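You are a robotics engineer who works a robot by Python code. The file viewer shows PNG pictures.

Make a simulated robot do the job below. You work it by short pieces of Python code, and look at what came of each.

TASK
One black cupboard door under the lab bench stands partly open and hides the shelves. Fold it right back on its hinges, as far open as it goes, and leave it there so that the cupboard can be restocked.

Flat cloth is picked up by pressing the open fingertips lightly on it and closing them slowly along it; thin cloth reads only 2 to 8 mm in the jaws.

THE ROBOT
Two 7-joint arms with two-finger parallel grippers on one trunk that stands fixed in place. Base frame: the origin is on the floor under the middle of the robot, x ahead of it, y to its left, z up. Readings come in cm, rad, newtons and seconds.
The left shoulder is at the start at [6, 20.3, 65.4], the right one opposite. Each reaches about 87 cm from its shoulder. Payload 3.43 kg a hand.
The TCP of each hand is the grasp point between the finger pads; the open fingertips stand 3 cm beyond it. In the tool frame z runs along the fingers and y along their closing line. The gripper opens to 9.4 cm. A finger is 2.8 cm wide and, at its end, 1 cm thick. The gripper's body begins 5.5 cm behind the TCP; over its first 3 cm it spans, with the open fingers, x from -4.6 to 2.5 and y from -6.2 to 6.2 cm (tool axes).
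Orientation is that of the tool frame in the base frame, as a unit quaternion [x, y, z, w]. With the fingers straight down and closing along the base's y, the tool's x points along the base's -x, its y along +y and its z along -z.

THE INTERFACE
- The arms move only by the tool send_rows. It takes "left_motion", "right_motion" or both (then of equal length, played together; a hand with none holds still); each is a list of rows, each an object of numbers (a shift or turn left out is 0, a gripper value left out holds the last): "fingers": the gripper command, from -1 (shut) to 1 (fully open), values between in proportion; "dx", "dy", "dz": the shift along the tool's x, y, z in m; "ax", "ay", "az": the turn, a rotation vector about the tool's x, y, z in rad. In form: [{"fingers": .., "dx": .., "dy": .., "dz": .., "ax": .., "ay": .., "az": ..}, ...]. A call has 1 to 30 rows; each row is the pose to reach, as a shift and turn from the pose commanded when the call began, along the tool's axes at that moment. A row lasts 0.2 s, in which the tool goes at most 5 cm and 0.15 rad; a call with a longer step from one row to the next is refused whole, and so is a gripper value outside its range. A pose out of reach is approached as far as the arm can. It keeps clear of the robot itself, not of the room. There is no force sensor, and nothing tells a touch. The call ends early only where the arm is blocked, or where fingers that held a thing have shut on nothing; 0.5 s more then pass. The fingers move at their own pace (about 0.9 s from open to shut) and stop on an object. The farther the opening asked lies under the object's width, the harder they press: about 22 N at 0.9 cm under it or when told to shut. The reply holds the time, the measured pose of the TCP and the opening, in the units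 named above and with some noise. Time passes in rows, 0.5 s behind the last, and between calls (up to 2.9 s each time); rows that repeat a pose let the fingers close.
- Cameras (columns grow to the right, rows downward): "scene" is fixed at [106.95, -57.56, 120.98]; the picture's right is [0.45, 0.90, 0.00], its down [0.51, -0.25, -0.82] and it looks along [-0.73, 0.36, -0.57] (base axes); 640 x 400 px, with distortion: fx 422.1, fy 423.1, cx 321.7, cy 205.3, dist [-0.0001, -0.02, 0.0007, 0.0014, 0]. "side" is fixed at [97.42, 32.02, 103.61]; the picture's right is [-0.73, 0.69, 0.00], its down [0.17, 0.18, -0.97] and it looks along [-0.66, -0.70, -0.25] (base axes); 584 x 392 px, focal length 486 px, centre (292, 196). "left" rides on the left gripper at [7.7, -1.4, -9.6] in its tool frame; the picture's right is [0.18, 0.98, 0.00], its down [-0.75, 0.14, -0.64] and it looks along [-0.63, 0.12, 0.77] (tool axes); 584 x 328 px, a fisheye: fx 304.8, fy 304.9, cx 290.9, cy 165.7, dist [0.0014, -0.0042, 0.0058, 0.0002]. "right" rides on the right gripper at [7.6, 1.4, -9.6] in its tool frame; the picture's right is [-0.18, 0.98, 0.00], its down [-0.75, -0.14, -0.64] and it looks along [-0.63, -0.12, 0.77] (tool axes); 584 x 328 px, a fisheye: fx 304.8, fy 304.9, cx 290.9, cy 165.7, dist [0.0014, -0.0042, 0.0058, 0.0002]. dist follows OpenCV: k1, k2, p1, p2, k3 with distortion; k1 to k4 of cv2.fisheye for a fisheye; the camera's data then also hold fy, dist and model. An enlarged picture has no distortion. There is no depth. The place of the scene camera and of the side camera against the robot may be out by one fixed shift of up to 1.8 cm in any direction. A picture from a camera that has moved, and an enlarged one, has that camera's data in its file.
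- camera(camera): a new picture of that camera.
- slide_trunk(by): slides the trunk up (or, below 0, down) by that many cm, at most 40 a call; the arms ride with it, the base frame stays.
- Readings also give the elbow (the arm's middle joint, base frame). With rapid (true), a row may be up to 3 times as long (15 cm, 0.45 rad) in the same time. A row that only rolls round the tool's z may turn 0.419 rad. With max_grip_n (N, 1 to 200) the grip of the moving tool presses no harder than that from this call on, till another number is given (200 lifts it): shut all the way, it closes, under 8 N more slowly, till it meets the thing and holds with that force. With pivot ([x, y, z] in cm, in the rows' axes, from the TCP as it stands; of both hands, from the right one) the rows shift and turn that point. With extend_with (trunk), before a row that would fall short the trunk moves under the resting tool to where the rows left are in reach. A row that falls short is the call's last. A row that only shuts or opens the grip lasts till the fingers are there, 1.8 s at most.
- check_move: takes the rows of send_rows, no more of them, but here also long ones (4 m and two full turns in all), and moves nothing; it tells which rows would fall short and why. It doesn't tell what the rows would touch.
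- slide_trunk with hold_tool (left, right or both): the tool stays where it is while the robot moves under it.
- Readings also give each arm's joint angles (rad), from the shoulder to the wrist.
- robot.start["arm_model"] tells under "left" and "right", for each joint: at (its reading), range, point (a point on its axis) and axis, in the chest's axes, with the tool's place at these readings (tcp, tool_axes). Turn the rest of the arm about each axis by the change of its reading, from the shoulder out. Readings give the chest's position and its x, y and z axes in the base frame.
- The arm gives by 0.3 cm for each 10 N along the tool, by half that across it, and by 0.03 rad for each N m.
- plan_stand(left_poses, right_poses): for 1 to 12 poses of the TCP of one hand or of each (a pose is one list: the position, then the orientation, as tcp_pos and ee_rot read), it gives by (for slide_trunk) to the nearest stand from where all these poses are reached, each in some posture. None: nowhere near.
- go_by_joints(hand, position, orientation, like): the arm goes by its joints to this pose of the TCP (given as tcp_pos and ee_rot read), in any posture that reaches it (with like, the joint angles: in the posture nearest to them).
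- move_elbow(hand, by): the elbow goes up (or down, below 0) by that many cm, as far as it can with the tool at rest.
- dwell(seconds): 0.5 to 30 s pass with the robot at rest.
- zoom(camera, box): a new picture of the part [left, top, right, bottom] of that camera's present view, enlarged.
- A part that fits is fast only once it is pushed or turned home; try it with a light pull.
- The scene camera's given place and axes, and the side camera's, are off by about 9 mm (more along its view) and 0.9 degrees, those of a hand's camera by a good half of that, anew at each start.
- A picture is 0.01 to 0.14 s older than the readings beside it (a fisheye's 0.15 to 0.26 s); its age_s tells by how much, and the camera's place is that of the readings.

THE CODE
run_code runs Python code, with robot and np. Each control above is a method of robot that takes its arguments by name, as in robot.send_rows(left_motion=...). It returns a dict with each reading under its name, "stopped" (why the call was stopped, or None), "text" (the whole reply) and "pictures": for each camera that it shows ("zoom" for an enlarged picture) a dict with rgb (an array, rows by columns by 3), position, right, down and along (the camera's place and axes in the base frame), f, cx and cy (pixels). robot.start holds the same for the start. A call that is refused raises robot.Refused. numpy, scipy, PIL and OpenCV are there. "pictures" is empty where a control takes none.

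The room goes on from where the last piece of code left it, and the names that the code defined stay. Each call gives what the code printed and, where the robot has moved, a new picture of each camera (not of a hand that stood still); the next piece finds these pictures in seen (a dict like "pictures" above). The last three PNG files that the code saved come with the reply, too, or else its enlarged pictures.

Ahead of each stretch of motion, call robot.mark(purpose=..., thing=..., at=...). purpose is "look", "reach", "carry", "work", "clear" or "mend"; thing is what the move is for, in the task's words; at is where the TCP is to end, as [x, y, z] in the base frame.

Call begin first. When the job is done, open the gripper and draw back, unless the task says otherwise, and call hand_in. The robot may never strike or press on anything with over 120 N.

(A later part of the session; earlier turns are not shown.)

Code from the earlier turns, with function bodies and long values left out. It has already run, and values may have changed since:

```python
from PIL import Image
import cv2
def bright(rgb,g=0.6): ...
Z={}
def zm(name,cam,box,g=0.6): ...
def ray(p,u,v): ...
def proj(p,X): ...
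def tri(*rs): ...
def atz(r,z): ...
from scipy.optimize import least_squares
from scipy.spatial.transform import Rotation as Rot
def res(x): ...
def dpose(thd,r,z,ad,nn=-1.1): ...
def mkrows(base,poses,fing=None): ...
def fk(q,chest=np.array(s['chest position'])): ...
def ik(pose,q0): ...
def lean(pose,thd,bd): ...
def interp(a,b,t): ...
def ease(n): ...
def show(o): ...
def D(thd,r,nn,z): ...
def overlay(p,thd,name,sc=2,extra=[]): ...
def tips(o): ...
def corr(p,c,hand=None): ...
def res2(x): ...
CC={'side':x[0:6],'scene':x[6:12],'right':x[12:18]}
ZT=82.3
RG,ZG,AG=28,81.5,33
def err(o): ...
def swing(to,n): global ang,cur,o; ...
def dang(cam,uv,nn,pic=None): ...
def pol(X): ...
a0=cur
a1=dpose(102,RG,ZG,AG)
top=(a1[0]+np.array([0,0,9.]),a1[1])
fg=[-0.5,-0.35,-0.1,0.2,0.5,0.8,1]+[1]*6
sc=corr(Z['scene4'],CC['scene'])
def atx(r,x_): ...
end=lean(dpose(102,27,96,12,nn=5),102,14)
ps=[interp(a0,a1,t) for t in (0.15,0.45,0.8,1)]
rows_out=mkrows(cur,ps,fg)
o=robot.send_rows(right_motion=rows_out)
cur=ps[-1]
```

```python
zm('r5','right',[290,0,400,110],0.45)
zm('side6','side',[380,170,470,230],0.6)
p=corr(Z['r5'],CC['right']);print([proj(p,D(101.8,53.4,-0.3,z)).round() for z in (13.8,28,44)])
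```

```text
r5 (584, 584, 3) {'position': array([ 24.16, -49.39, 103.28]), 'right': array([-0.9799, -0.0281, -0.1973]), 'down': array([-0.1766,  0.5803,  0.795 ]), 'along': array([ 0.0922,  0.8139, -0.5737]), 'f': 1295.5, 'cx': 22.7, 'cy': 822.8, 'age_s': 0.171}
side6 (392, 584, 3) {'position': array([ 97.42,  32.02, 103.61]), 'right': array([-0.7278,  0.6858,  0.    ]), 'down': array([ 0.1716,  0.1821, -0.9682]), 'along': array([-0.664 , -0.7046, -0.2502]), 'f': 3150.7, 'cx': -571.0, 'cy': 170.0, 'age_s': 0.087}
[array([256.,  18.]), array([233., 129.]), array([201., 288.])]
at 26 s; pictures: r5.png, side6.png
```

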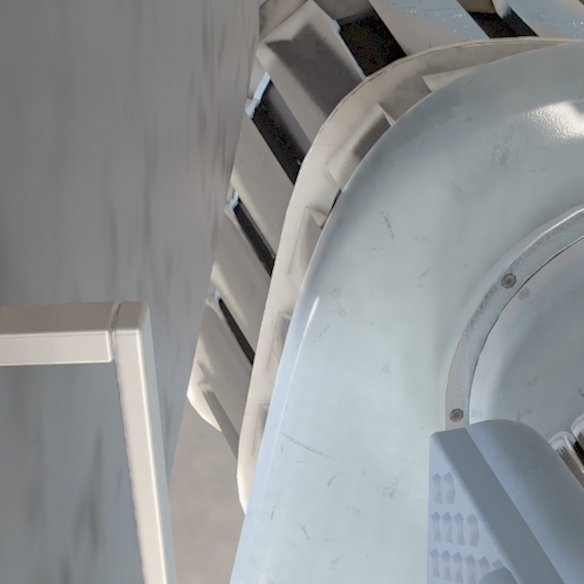

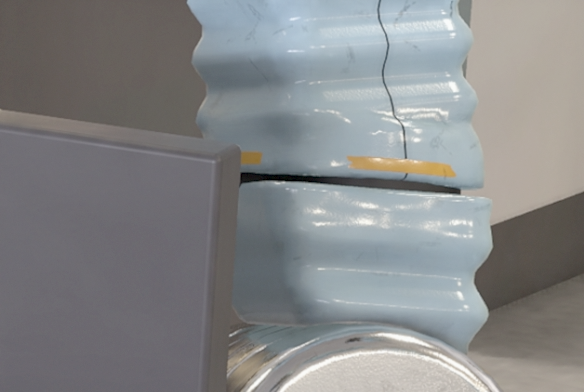

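```python
p=corr(Z['r5'],CC['right'])
for z in (10,12,14,16):print(z,[atz(ray(p,*uv),z)[:2].round(1).tolist() for uv in [(187,395),(212,297),(230,202),(250,110),(257,52),(308,3)]])
sc=corr(Z['scene4'],CC['scene'])
for z in (10,12,14,16):print(z,[atz(ray(sc,*uv),z)[:2].round(1).tolist() for uv in [(351,182),(400,168),(430,160),(476,143),(502,131),(545,115),(565,98),(355,197),(500,150)]])
zm('r6','right',[320,0,365,30],0.45)
zm('scene5','scene',[315,270,385,325],0.55)
```

```text
10 [[25.9, 18.3], [25.1, 9.2], [25.0, 1.5], [24.6, -5.1], [24.8, -8.8], [22.1, -12.1]]
12 [[25.8, 16.9], [25.1, 7.9], [24.9, 0.4], [24.6, -6.0], [24.8, -9.7], [22.2, -12.9]]
14 [[25.8, 15.4], [25.1, 6.7], [24.9, -0.7], [24.6, -7.0], [24.8, -10.6], [22.2, -13.7]]
16 [[25.7, 14.0], [25.0, 5.4], [24.9, -1.8], [24.6, -7.9], [24.8, -11.4], [22.2, -14.5]]
10 [[19.6, -5.8], [20.0, -1.1], [20.3, 1.8], [20.3, 6.6], [20.0, 9.6], [20.0, 14.2], [19.0, 17.1], [21.3, -6.3], [22.0, 8.1]]
12 [[21.2, -6.7], [21.6, -2.1], [21.9, 0.7], [21.9, 5.4], [21.6, 8.3], [21.6, 12.9], [20.6, 15.8], [22.8, -7.2], [23.5, 6.9]]
14 [[22.8, -7.7], [23.2, -3.2], [23.5, -0.4], [23.5, 4.2], [23.2, 7.1], [23.2, 11.6], [22.2, 14.4], [24.4, -8.2], [25.1, 5.7]]
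16 [[24.4, -8.6], [24.8, -4.2], [25.1, -1.5], [25.0, 3.1], [24.8, 5.8], [24.8, 10.3], [23.8, 13.0], [26.0, -9.1], [26.6, 4.5]]
r6 (584, 584, 3) {'position': array([ 24.16, -49.39, 103.28]), 'right': array([-0.9799, -0.0281, -0.1973]), 'down': array([-0.1766,  0.5803,  0.795 ]), 'along': array([ 0.0922,  0.8139, -0.5737]), 'f': 2178.6, 'cx': -121.4, 'cy': 1486.1, 'age_s': 0.171}
scene5 (397, 640, 3) {'position': array([106.95, -57.56, 120.98]), 'right': array([0.445 , 0.8955, 0.    ]), 'down': array([ 0.5126, -0.2548, -0.82  ]), 'along': array([-0.7343,  0.3649, -0.5724]), 'f': 3050.8, 'cx': 115.7, 'cy': -466.3, 'age_s': 0.105}
at 26 s; pictures: r6.png, scene5.png
```

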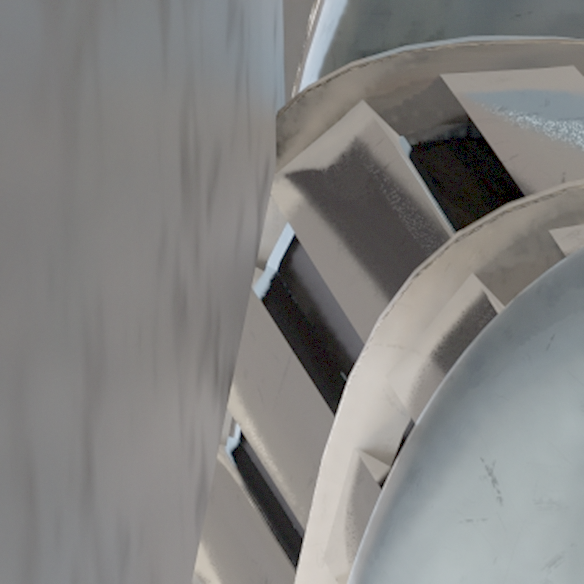

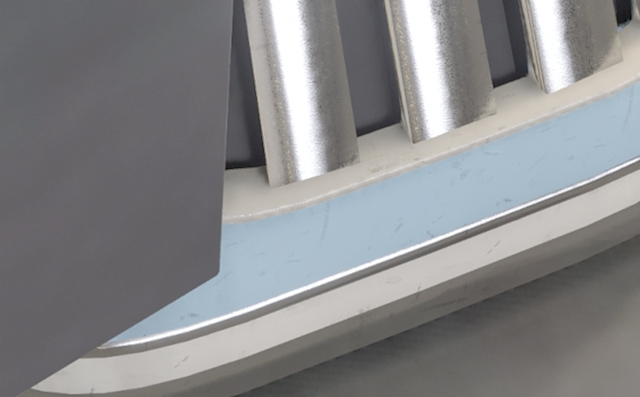

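```python
zm('r7','right',[335,0,355,14],0.45)
zm('r8','right',[330,0,560,120],0.45)
zm('scene6','scene',[330,170,430,320],0.55)
p=corr(Z['r6'],CC['right'])
for z in (7,10,13.8,15.5):print(z,[atz(ray(p,*uv),z)[:2].round(1).tolist() for uv in [(292,95),(319,0),(277,112),(340,68),(480,37),(365,100)]])
print([proj(p,D(101.8,r,-0.3,13.8)).round() for r in (53.4,50,47)],proj(p,D(101.8,53.4,-0.3,40)).round())
```

```text
r7 (584, 584, 3) {'position': array([ 24.16, -49.39, 103.28]), 'right': array([-0.9799, -0.0281, -0.1973]), 'down': array([-0.1766,  0.5803,  0.795 ]), 'along': array([ 0.0922,  0.8139, -0.5737]), 'f': 2178.6, 'cx': -140.4, 'cy': 1557.1, 'age_s': 0.171}
r8 (584, 584, 3) {'position': array([ 24.16, -49.39, 103.28]), 'right': array([-0.9799, -0.0281, -0.1973]), 'down': array([-0.1766,  0.5803,  0.795 ]), 'along': array([ 0.0922,  0.8139, -0.5737]), 'f': 450.6, 'cx': -58.8, 'cy': 523.8, 'age_s': 0.171}
scene6 (397, 640, 3) {'position': array([106.95, -57.56, 120.98]), 'right': array([0.445 , 0.8955, 0.    ]), 'down': array([ 0.5126, -0.2548, -0.82  ]), 'along': array([-0.7343,  0.3649, -0.5724]), 'f': 1120.0, 'cx': 165.4, 'cy': 93.3, 'age_s': 0.105}
7 [[24.7, -11.1], [24.3, -14.4], [25.2, -10.4], [23.1, -12.2], [18.0, -13.8], [21.9, -11.2]]
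10 [[24.7, -12.3], [24.3, -15.5], [25.2, -11.6], [23.1, -13.4], [18.2, -14.9], [21.9, -12.4]]
13.8 [[24.6, -13.8], [24.3, -16.9], [25.1, -13.2], [23.1, -14.8], [18.4, -16.3], [22.0, -13.9]]
15.5 [[24.6, -14.4], [24.3, -17.5], [25.1, -13.8], [23.1, -15.5], [18.5, -17.0], [22.0, -14.6]]
[array([271., 133.]), array([268.,  30.]), array([265., -66.])] [194. 514.]
at 26 s; pictures: r7.png, r8.png, scene6.png
```

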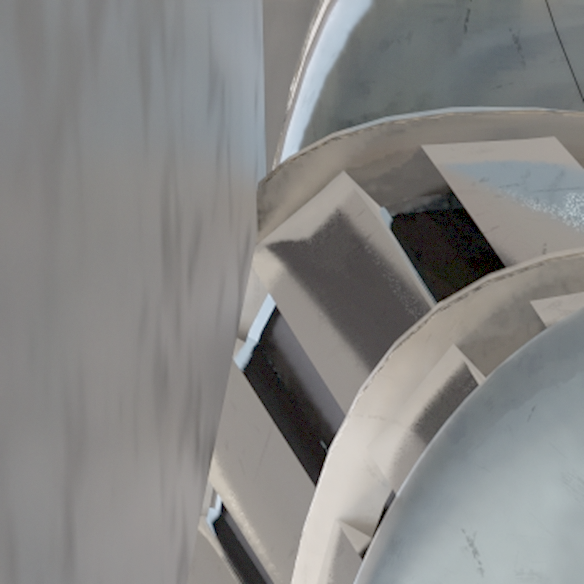

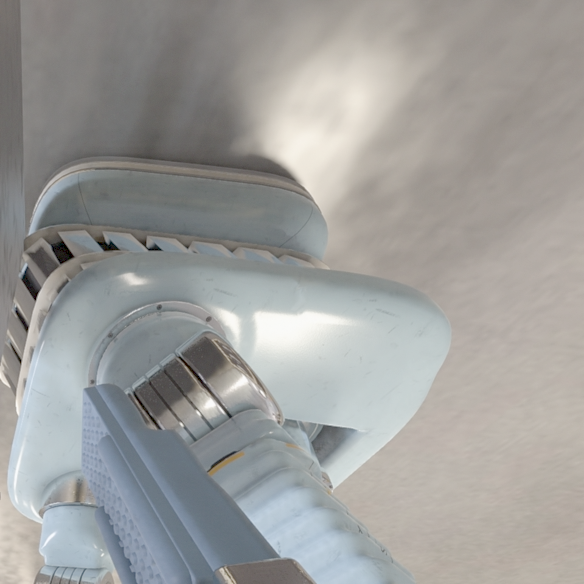

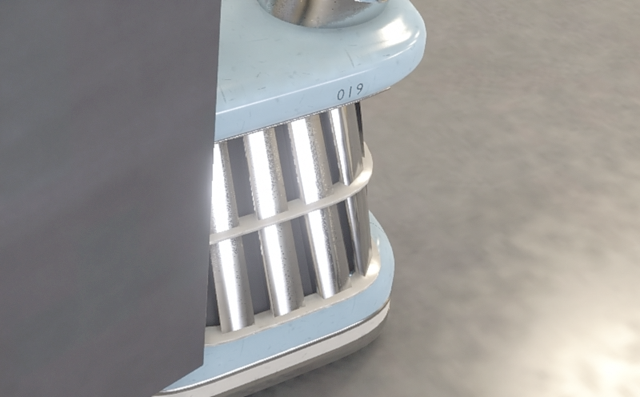

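```python
p=corr(Z['r8'],CC['right'])
for z in (4,9,15,20,28):print(z,'ring',[atz(ray(p,*uv),z)[:2].round(1).tolist() for uv in [(25,240),(70,225),(200,240),(300,256),(328,266)]],'base',[atz(ray(p,*uv),z)[:2].round(1).tolist() for uv in [(30,215),(90,157),(200,165),(290,180),(327,230)]])
zm('r9','right',[380,0,500,50],0.45)
zm('side7','side',[400,330,584,392],0.5)
zm('r10','right',[440,60,560,160],0.45)
```

```text
4 ring [[25.0, -9.2], [17.0, -12.7], [-7.1, -12.7], [-25.2, -12.0], [-30.9, -10.9]] base [[24.8, -13.6], [16.3, -23.2], [-1.8, -23.6], [-16.6, -22.8], [-26.8, -16.4]]
9 ring [[24.9, -11.2], [17.3, -14.5], [-5.5, -14.5], [-22.8, -13.8], [-28.1, -12.8]] base [[24.8, -15.4], [16.7, -24.5], [-0.5, -24.9], [-14.6, -24.2], [-24.3, -18.1]]
15 ring [[24.8, -13.6], [17.7, -16.7], [-3.7, -16.7], [-19.8, -16.1], [-24.8, -15.1]] base [[24.7, -17.5], [17.1, -26.0], [1.0, -26.4], [-12.2, -25.8], [-21.2, -20.1]]
20 ring [[24.8, -15.6], [18.1, -18.6], [-2.1, -18.6], [-17.4, -18.0], [-22.1, -17.0]] base [[24.6, -19.3], [17.5, -27.4], [2.3, -27.7], [-10.1, -27.1], [-18.7, -21.7]]
28 ring [[24.6, -18.8], [18.6, -21.5], [0.4, -21.5], [-13.4, -21.0], [-17.7, -20.1]] base [[24.5, -22.2], [18.1, -29.4], [4.4, -29.8], [-6.9, -29.2], [-14.6, -24.4]]
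r9 (584, 584, 3) {'position': array([ 24.16, -49.39, 103.28]), 'right': array([-0.9799, -0.0281, -0.1973]), 'down': array([-0.1766,  0.5803,  0.795 ]), 'along': array([ 0.0922,  0.8139, -0.5737]), 'f': 941.8, 'cx': -298.5, 'cy': 835.0, 'age_s': 0.171}
side7 (392, 584, 3) {'position': array([ 97.42,  32.02, 103.61]), 'right': array([-0.7278,  0.6858,  0.    ]), 'down': array([ 0.1716,  0.1821, -0.9682]), 'along': array([-0.664 , -0.7046, -0.2502]), 'f': 1541.1, 'cx': -342.8, 'cy': -230.1, 'age_s': 0.087}
r10 (584, 584, 3) {'position': array([ 24.16, -49.39, 103.28]), 'right': array([-0.9799, -0.0281, -0.1973]), 'down': array([-0.1766,  0.5803,  0.795 ]), 'along': array([ 0.0922,  0.8139, -0.5737]), 'f': 768.9, 'cx': -409.4, 'cy': 494.7, 'age_s': 0.171}
at 26 s; pictures: r9.png, side7.png, r10.png
```

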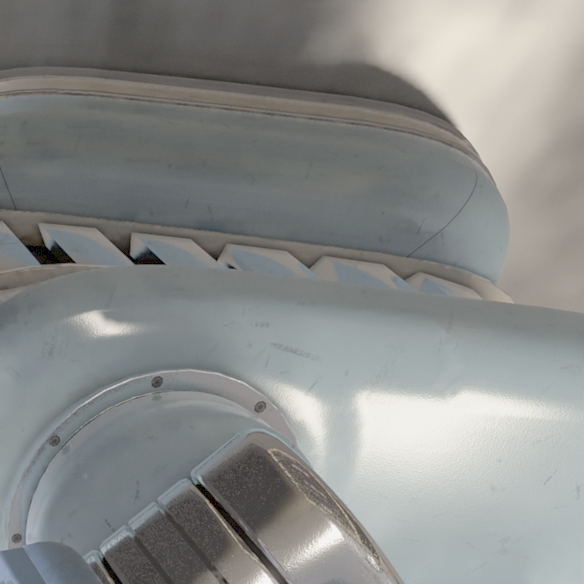

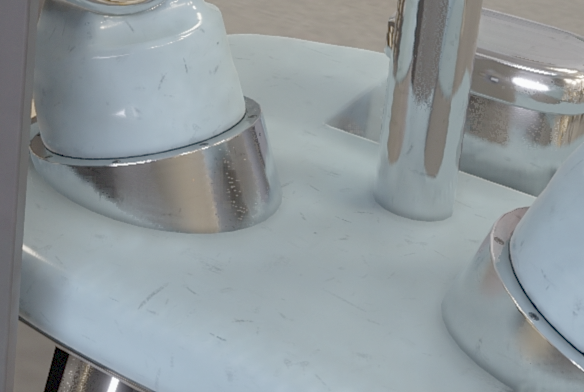

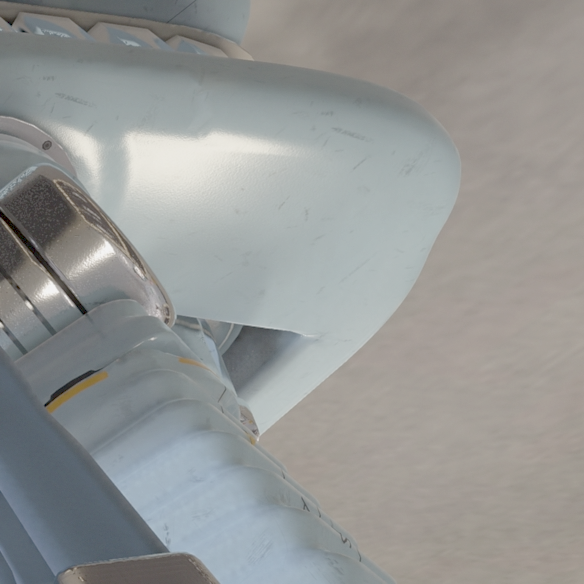

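```python
zm('scene7','scene',[60,0,200,200],0.5)
zm('scene8','scene',[100,260,260,400],0.5)
zm('scene9','scene',[300,90,380,140],0.6)
```

```text
scene7 (397, 640, 3) {'position': array([106.95, -57.56, 120.98]), 'right': array([0.445 , 0.8955, 0.    ]), 'down': array([ 0.5126, -0.2548, -0.82  ]), 'along': array([-0.7343,  0.3649, -0.5724]), 'f': 829.5, 'cx': 661.8, 'cy': 407.1, 'age_s': 0.105}
scene8 (397, 640, 3) {'position': array([106.95, -57.56, 120.98]), 'right': array([0.445 , 0.8955, 0.    ]), 'down': array([ 0.5126, -0.2548, -0.82  ]), 'along': array([-0.7343,  0.3649, -0.5724]), 'f': 1191.1, 'cx': 722.1, 'cy': -154.1, 'age_s': 0.105}
scene9 (397, 640, 3) {'position': array([106.95, -57.56, 120.98]), 'right': array([0.445 , 0.8955, 0.    ]), 'down': array([ 0.5126, -0.2548, -0.82  ]), 'along': array([-0.7343,  0.3649, -0.5724]), 'f': 3354.3, 'cx': 174.7, 'cy': 914.6, 'age_s': 0.105}
at 26 s; pictures: scene7.png, scene8.png, scene9.png
```

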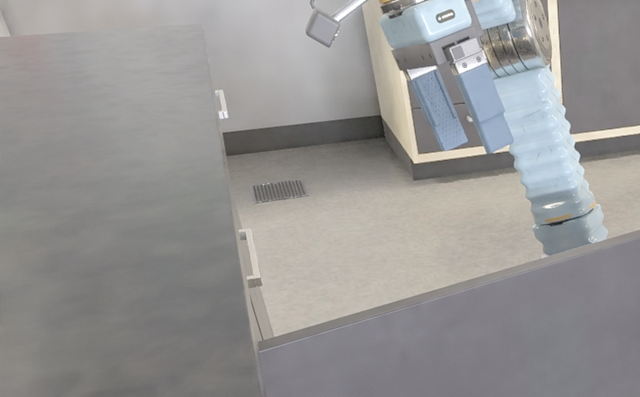

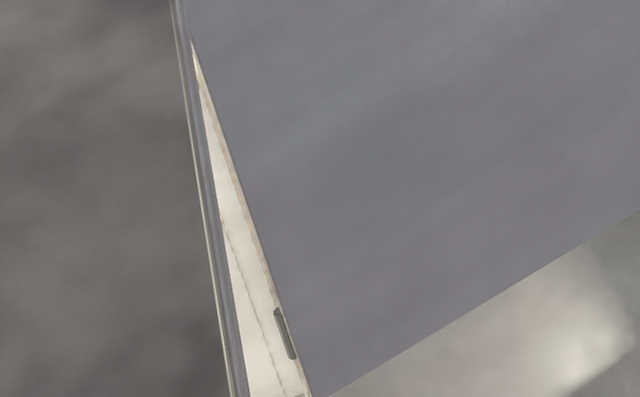

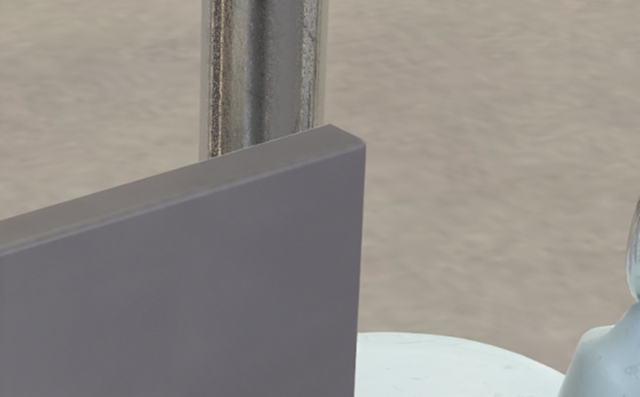

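```python
c=lambda k:corr(Z[k],CC['scene'])
def dirn(a,b):d=b-a;return round(float(np.degrees(np.arctan2(d[1],d[0]))),2)
for z in (85.5,88.3):
    a=atz(ray(c('scene7'),203,27),z);b=atz(ray(c('scene7'),261,396),z);d=atz(ray(c('scene8'),233,396),z);print(a,b,d,dirn(a,b),dirn(a,d))
a=atz(ray(c('scene7'),0,37),88.3);b=atz(ray(c('scene7'),200,24),88.3);print('bench end',dirn(a,b))
a=atz(ray(c('scene7'),258,341),ZT);b=atz(ray(c('scene9'),330,124),ZT);print(a,b,dirn(a,b))
a=atz(ray(c('scene8'),329,396),13.8);b=atz(ray(c('scene5'),219,273),13.8);print(a,b,dirn(a,b))
a=atz(ray(c('scene7'),227,155),0);b=atz(ray(c('scene7'),384,137),0);print('wall',dirn(a,b))
print(tri(ray(c('scene9'),330,124),ray(corr(Z['side6'],CC['side']),239,146)))
```

```text
[-95.14 -61.8   85.5 ] [ 49.71 -62.46  85.5 ] [ 83.23 -62.68  85.5 ] -0.26 -0.28
[-78.8  -61.54  88.3 ] [ 54.37 -62.14  88.3 ] [ 85.19 -62.34  88.3 ] -0.26 -0.28
bench end 89.27
[ 35.1  -62.33  82.3 ] [ 24.72 -12.38  82.3 ] 101.74
[ 36.89 -63.27  13.8 ] [ 26.27 -12.07  13.8 ] 101.72
wall 88.74
(array([ 25.13, -12.61,  82.45]), [0.04, 0.04])
at 26 s; pictures: none, as the robot has not moved
```

```python
zm('scene4b','scene',[270,250,400,350],0.55)
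def shift(a,b,box):
    l,t,r,bt=box
    A=cv2.GaussianBlur(cv2.cvtColor(a,cv2.COLOR_RGB2GRAY).astype(np.float32),(0,0),1)[t:bt,l:r];B=cv2.GaussianBlur(cv2.cvtColor(b,cv2.COLOR_RGB2GRAY).astype(np.float32),(0,0),1)[t:bt,l:r]
    W=np.eye(2,3,dtype=np.float32)
    cc,W=cv2.findTransformECC(A,B,W,cv2.MOTION_TRANSLATION,(3,200,1e-7),None,1);return round(cc,3),W[:,2].round(2)
A=Z['scene4']['rgb'];B=Z['scene4b']['rgb']
print('base',shift(A,B,(380,60,630,290)),'door corner',shift(A,B,(295,205,345,245)))
print('door top',shift(Z['side3']['rgb'],Z['side6']['rgb'],(170,146,236,220)))
Image.fromarray(np.clip(np.abs(A.astype(int)-B).sum(2)*4,0,255).astype(np.uint8)).save('diff.png')
```

```text
scene4b (397, 640, 3) {'position': array([106.95, -57.56, 120.98]), 'right': array([0.445 , 0.8955, 0.    ]), 'down': array([ 0.5126, -0.2548, -0.82  ]), 'along': array([-0.7343,  0.3649, -0.5724]), 'f': 1678.6, 'cx': 267.3, 'cy': -177.2, 'age_s': 0.105}
base (0.999, array([-0.01, -0.6 ], dtype=float32)) door corner (0.999, array([-0.07, -0.09], dtype=float32))
door top (0.991, array([ 0.15, -0.03], dtype=float32))
at 26 s; pictures: scene4b.png, diff.png
```

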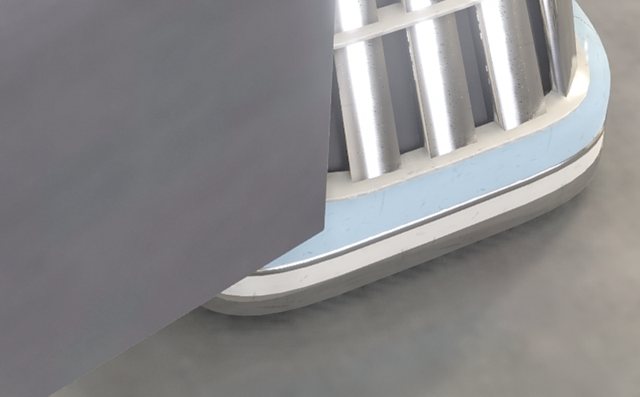

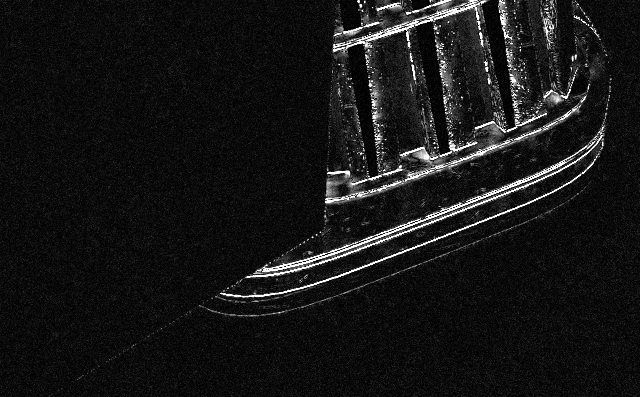

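```python
sc=corr(Z['scene4'],CC['scene'])
gA=cv2.GaussianBlur(cv2.cvtColor(A,cv2.COLOR_RGB2GRAY).astype(np.float64),(0,0),1.2);gB=cv2.GaussianBlur(cv2.cvtColor(B,cv2.COLOR_RGB2GRAY).astype(np.float64),(0,0),1.2)
gy,gx=np.gradient((gA+gB)/2);It=gB-gA
Js=[];bs=[]
for v in range(4,325,1):
    for u_ in range(215,560,2):
        if u_<342 and v<232+(326-u_)*0.6+14: continue
        if np.hypot(gx[v,u_],gy[v,u_])<3: continue
        o_,d=ray(sc,u_,v);X=o_+d*(25-o_[0])/d[0]
        if X[2]>16:
            t=(25+16/3-o_[0]-o_[2]/3)/(d[0]+d[2]/3);X=o_+t*d
        p0=proj(sc,X);Jp=np.array([(proj(sc,X+0.01*e)-p0)/0.01 for e in np.eye(3)]).T
        gq=np.array([gx[v,u_],gy[v,u_]])@Jp
        Js.append(np.r_[gq,np.cross(X,gq)]);bs.append(-It[v,u_])
Js=np.array(Js);bs=np.array(bs);Xc=np.array([25,-12.5,14.5])
for name,idx in(('rot',[3,4,5]),('rot+z',[2,3,4,5]),('rot+xy',[0,1,3,4,5]),('all',range(6))):
    idx=list(idx);f=least_squares(lambda w:Js[:,idx]@w-bs,np.zeros(len(idx)),loss='soft_l1',f_scale=0.7,x_scale='jac');w=np.zeros(6);w[idx]=f.x
    print(name,w.round(4),round(f.cost),(w[:3]+np.cross(w[3:],Xc)).round(3))
```

```text
rot [ 0.      0.      0.     -0.0006 -0.0023  0.0001] 28596 [-0.032  0.012  0.066]
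rot+z [ 0.      0.     -0.05   -0.0011 -0.0037  0.0004] 28261 [-0.049  0.026  0.057]
rot+xy [ 0.0515 -0.017   0.     -0.0007 -0.0043  0.0002] 27468 [-0.009 -0.002  0.116]
all [ 0.1113 -0.0961  0.1119 -0.0014 -0.0034  0.0007] 27135 [ 0.07  -0.06   0.215]
at 26 s; pictures: none, as the robot has not moved
```

```python
Lc=(np.array(o['left_tcp_pos']),Rot.from_quat(o['left_ee_rot']))
def probe(z,tilt,xs,y=8):
    R=Rot.from_rotvec([0,np.radians(tilt),0])*Lc[1];zt=R.apply([0,0,1])
    ps=[(np.array([48,y,65.]),Lc[1]),(np.array([42,y,z+3.]),R)]+[(np.array([xx,y,z])-3*zt,R) for xx in xs]
    t=robot.check_move(left_motion=mkrows(Lc,ps))['text'];print(z,tilt,zt.round(2),t[:330])
xs=list(np.arange(34,16,-1.0));print(list(zip(range(3,30),xs)))
for z,tilt in ((9,50),(15,50),(19,55),(28,60),(44,80)):probe(z,tilt,xs)
```

```text
[(3, np.float64(34.0)), (4, np.float64(33.0)), (5, np.float64(32.0)), (6, np.float64(31.0)), (7, np.float64(30.0)), (8, np.float64(29.0)), (9, np.float64(28.0)), (10, np.float64(27.0)), (11, np.float64(26.0)), (12, np.float64(25.0)), (13, np.float64(24.0)), (14, np.float64(23.0)), (15, np.float64(22.0)), (16, np.float64(21.0)), (17, np.float64(20.0)), (18, np.float64(19.0)), (19, np.float64(18.0)), (20, np.float64(17.0))]
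9 50 [-0.77  0.   -0.64] left hand would fall short: row 2, 11, 12, 13, 14, 15, 16, 17, 18, 19, 20 (row 2: joint 2 at its end (1 is at the shoulder); short by 0.4 cm and 0.0 rad; no clear posture reaches the last pose from here; with extend_with the robot looks for a place from which the rows are in reach)
15 50 [-0.77  0.   -0.64] left hand would fall short: row 11, 12, 13, 14, 15, 16, 17, 18, 19, 20 (row 11: the arm would meet the robot's body; short by 0.4 cm and 0.0 rad; no clear posture reaches the last pose from here; with extend_with the robot looks for a place from which the rows are in reach)
19 55 [-0.82  0.   -0.57] left hand would fall short: row 20 (row 20: the arm would meet the robot's body; short by 0.6 cm and 0.0 rad; no clear posture reaches the last pose from here; it does with the tool turned by [-0.105, 0.192, 0.157] rad about the base axes; with extend_with the robot looks for a place from which the rows are in reach)
28 60 [-0.87  0.   -0.5 ] every row is in reach
44 80 [-0.99  0.   -0.17] left hand would fall short: row 2, 19, 20 (row 2: joint 6 at its end (1 is at the shoulder); short by 1.2 cm and 0.087 rad; the last pose is in reach with the trunk moved by -10.0 cm; with extend_with the robot looks for a place from which the rows are in reach)
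at 26 s; pictures: scene, side
```

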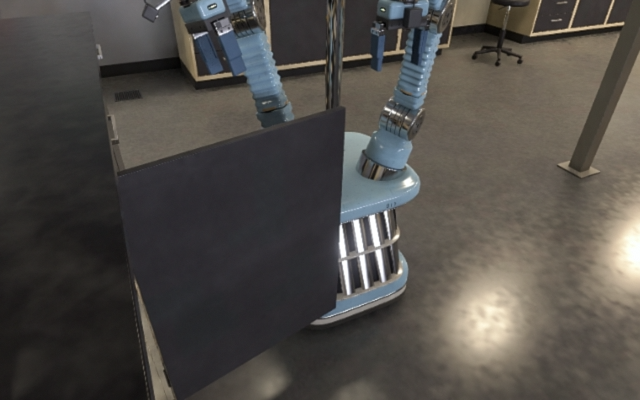

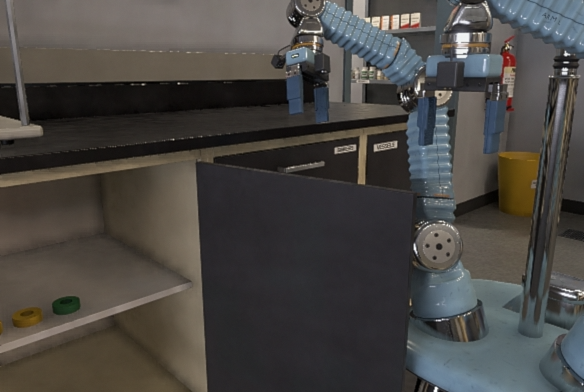

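```python
xs=list(np.arange(30,19,-1.0));print(list(zip(range(3,30),[float(v) for v in xs])))
for z,y in ((15,17.7),(15,24),(16,17.7),(17,17.7)):
    print(y,end=' ');probe(z,50,xs,y)
```

```text
[(3, 30.0), (4, 29.0), (5, 28.0), (6, 27.0), (7, 26.0), (8, 25.0), (9, 24.0), (10, 23.0), (11, 22.0), (12, 21.0), (13, 20.0)]
17.7 15 50 [-0.77  0.   -0.64] left hand would fall short: row 7, 8, 9, 10, 11, 12, 13 (row 7: the arm would meet the robot's body; short by 0.4 cm and 0.0 rad; no clear posture reaches the last pose from here; with extend_with the robot looks for a place from which the rows are in reach)
24 15 50 [-0.77  0.   -0.64] left hand would fall short: row 7, 8, 9, 10, 11, 12, 13 (row 7: the arm would meet the robot's body; short by 0.4 cm and 0.0 rad; no clear posture reaches the last pose from here; with extend_with the robot looks for a place from which the rows are in reach)
17.7 16 50 [-0.77  0.   -0.64] left hand would fall short: row 8, 9, 10, 11, 12, 13 (row 8: the arm would meet the robot's body; short by 1.3 cm and 0.0 rad; no clear posture reaches the last pose from here; with extend_with the robot looks for a place from which the rows are in reach)
17.7 17 50 [-0.77  0.   -0.64] left hand would fall short: row 8, 9, 10, 11, 12, 13 (row 8: the arm would meet the robot's body; short by 0.5 cm and 0.0 rad; no clear posture reaches the last pose from here; with extend_with the robot looks for a place from which the rows are in reach)
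at 26 s; pictures: scene, side
```

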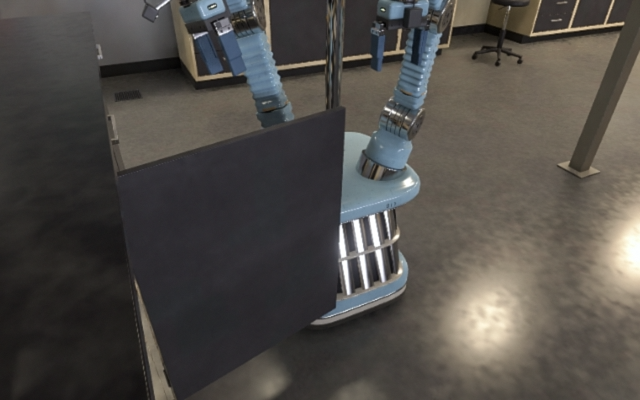

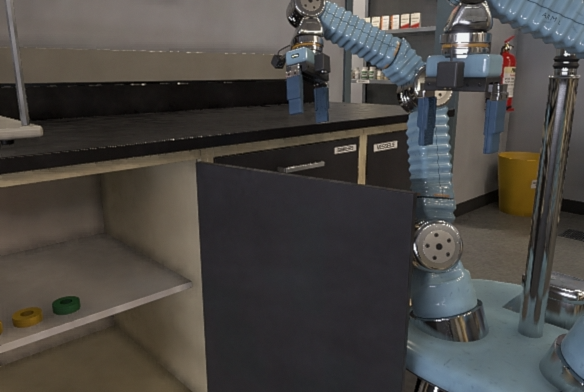

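```python
zm('scene3b','scene',[280,170,430,340],0.6)
A3=Z['scene3']['rgb'];B3=Z['scene3b']['rgb']
print('plate',shift(A3,B3,(330,10,480,100)),'ring',shift(A3,B3,(320,140,430,215)),'base',shift(A3,B3,(300,215,450,350)))
zm('side8','side',[380,170,470,230],0.6)
print('door top since release',shift(Z['side5']['rgb'],Z['side8']['rgb'],(170,146,236,220)))
```

```text
scene3b (397, 640, 3) {'position': array([106.95, -57.56, 120.98]), 'right': array([0.445 , 0.8955, 0.    ]), 'down': array([ 0.5126, -0.2548, -0.82  ]), 'along': array([-0.7343,  0.3649, -0.5724]), 'f': 987.6, 'cx': 242.1, 'cy': 82.2, 'age_s': 0.105}
plate (0.984, array([ 0.24, -0.5 ], dtype=float32)) ring (0.995, array([ 0.08, -0.28], dtype=float32)) base (0.998, array([ 0.01, -0.09], dtype=float32))
side8 (392, 584, 3) {'position': array([ 97.42,  32.02, 103.61]), 'right': array([-0.7278,  0.6858,  0.    ]), 'down': array([ 0.1716,  0.1821, -0.9682]), 'along': array([-0.664 , -0.7046, -0.2502]), 'f': 3150.7, 'cx': -571.0, 'cy': 170.0, 'age_s': 0.087}
door top since release (0.999, array([0.01, 0.01], dtype=float32))
at 26 s; pictures: scene3b.png, side8.png
```

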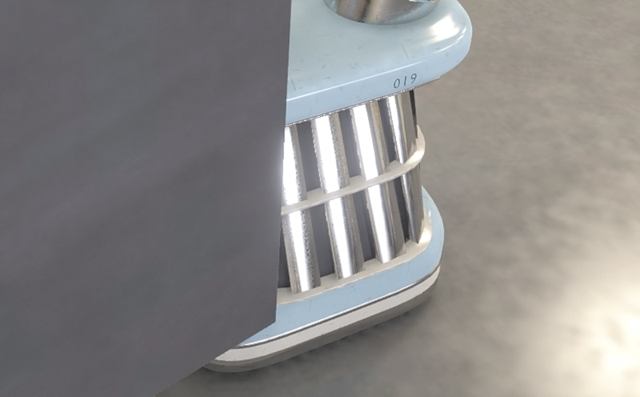

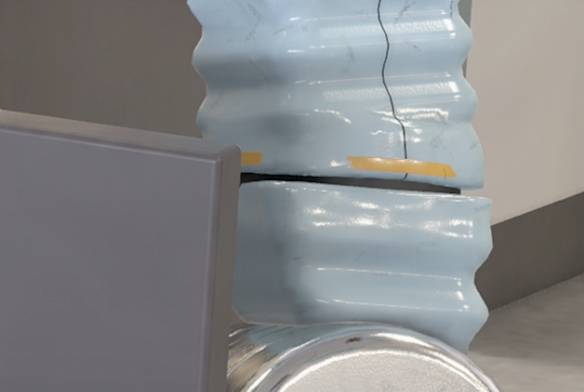

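Request:
hand_in()

```text
Handed in.
```

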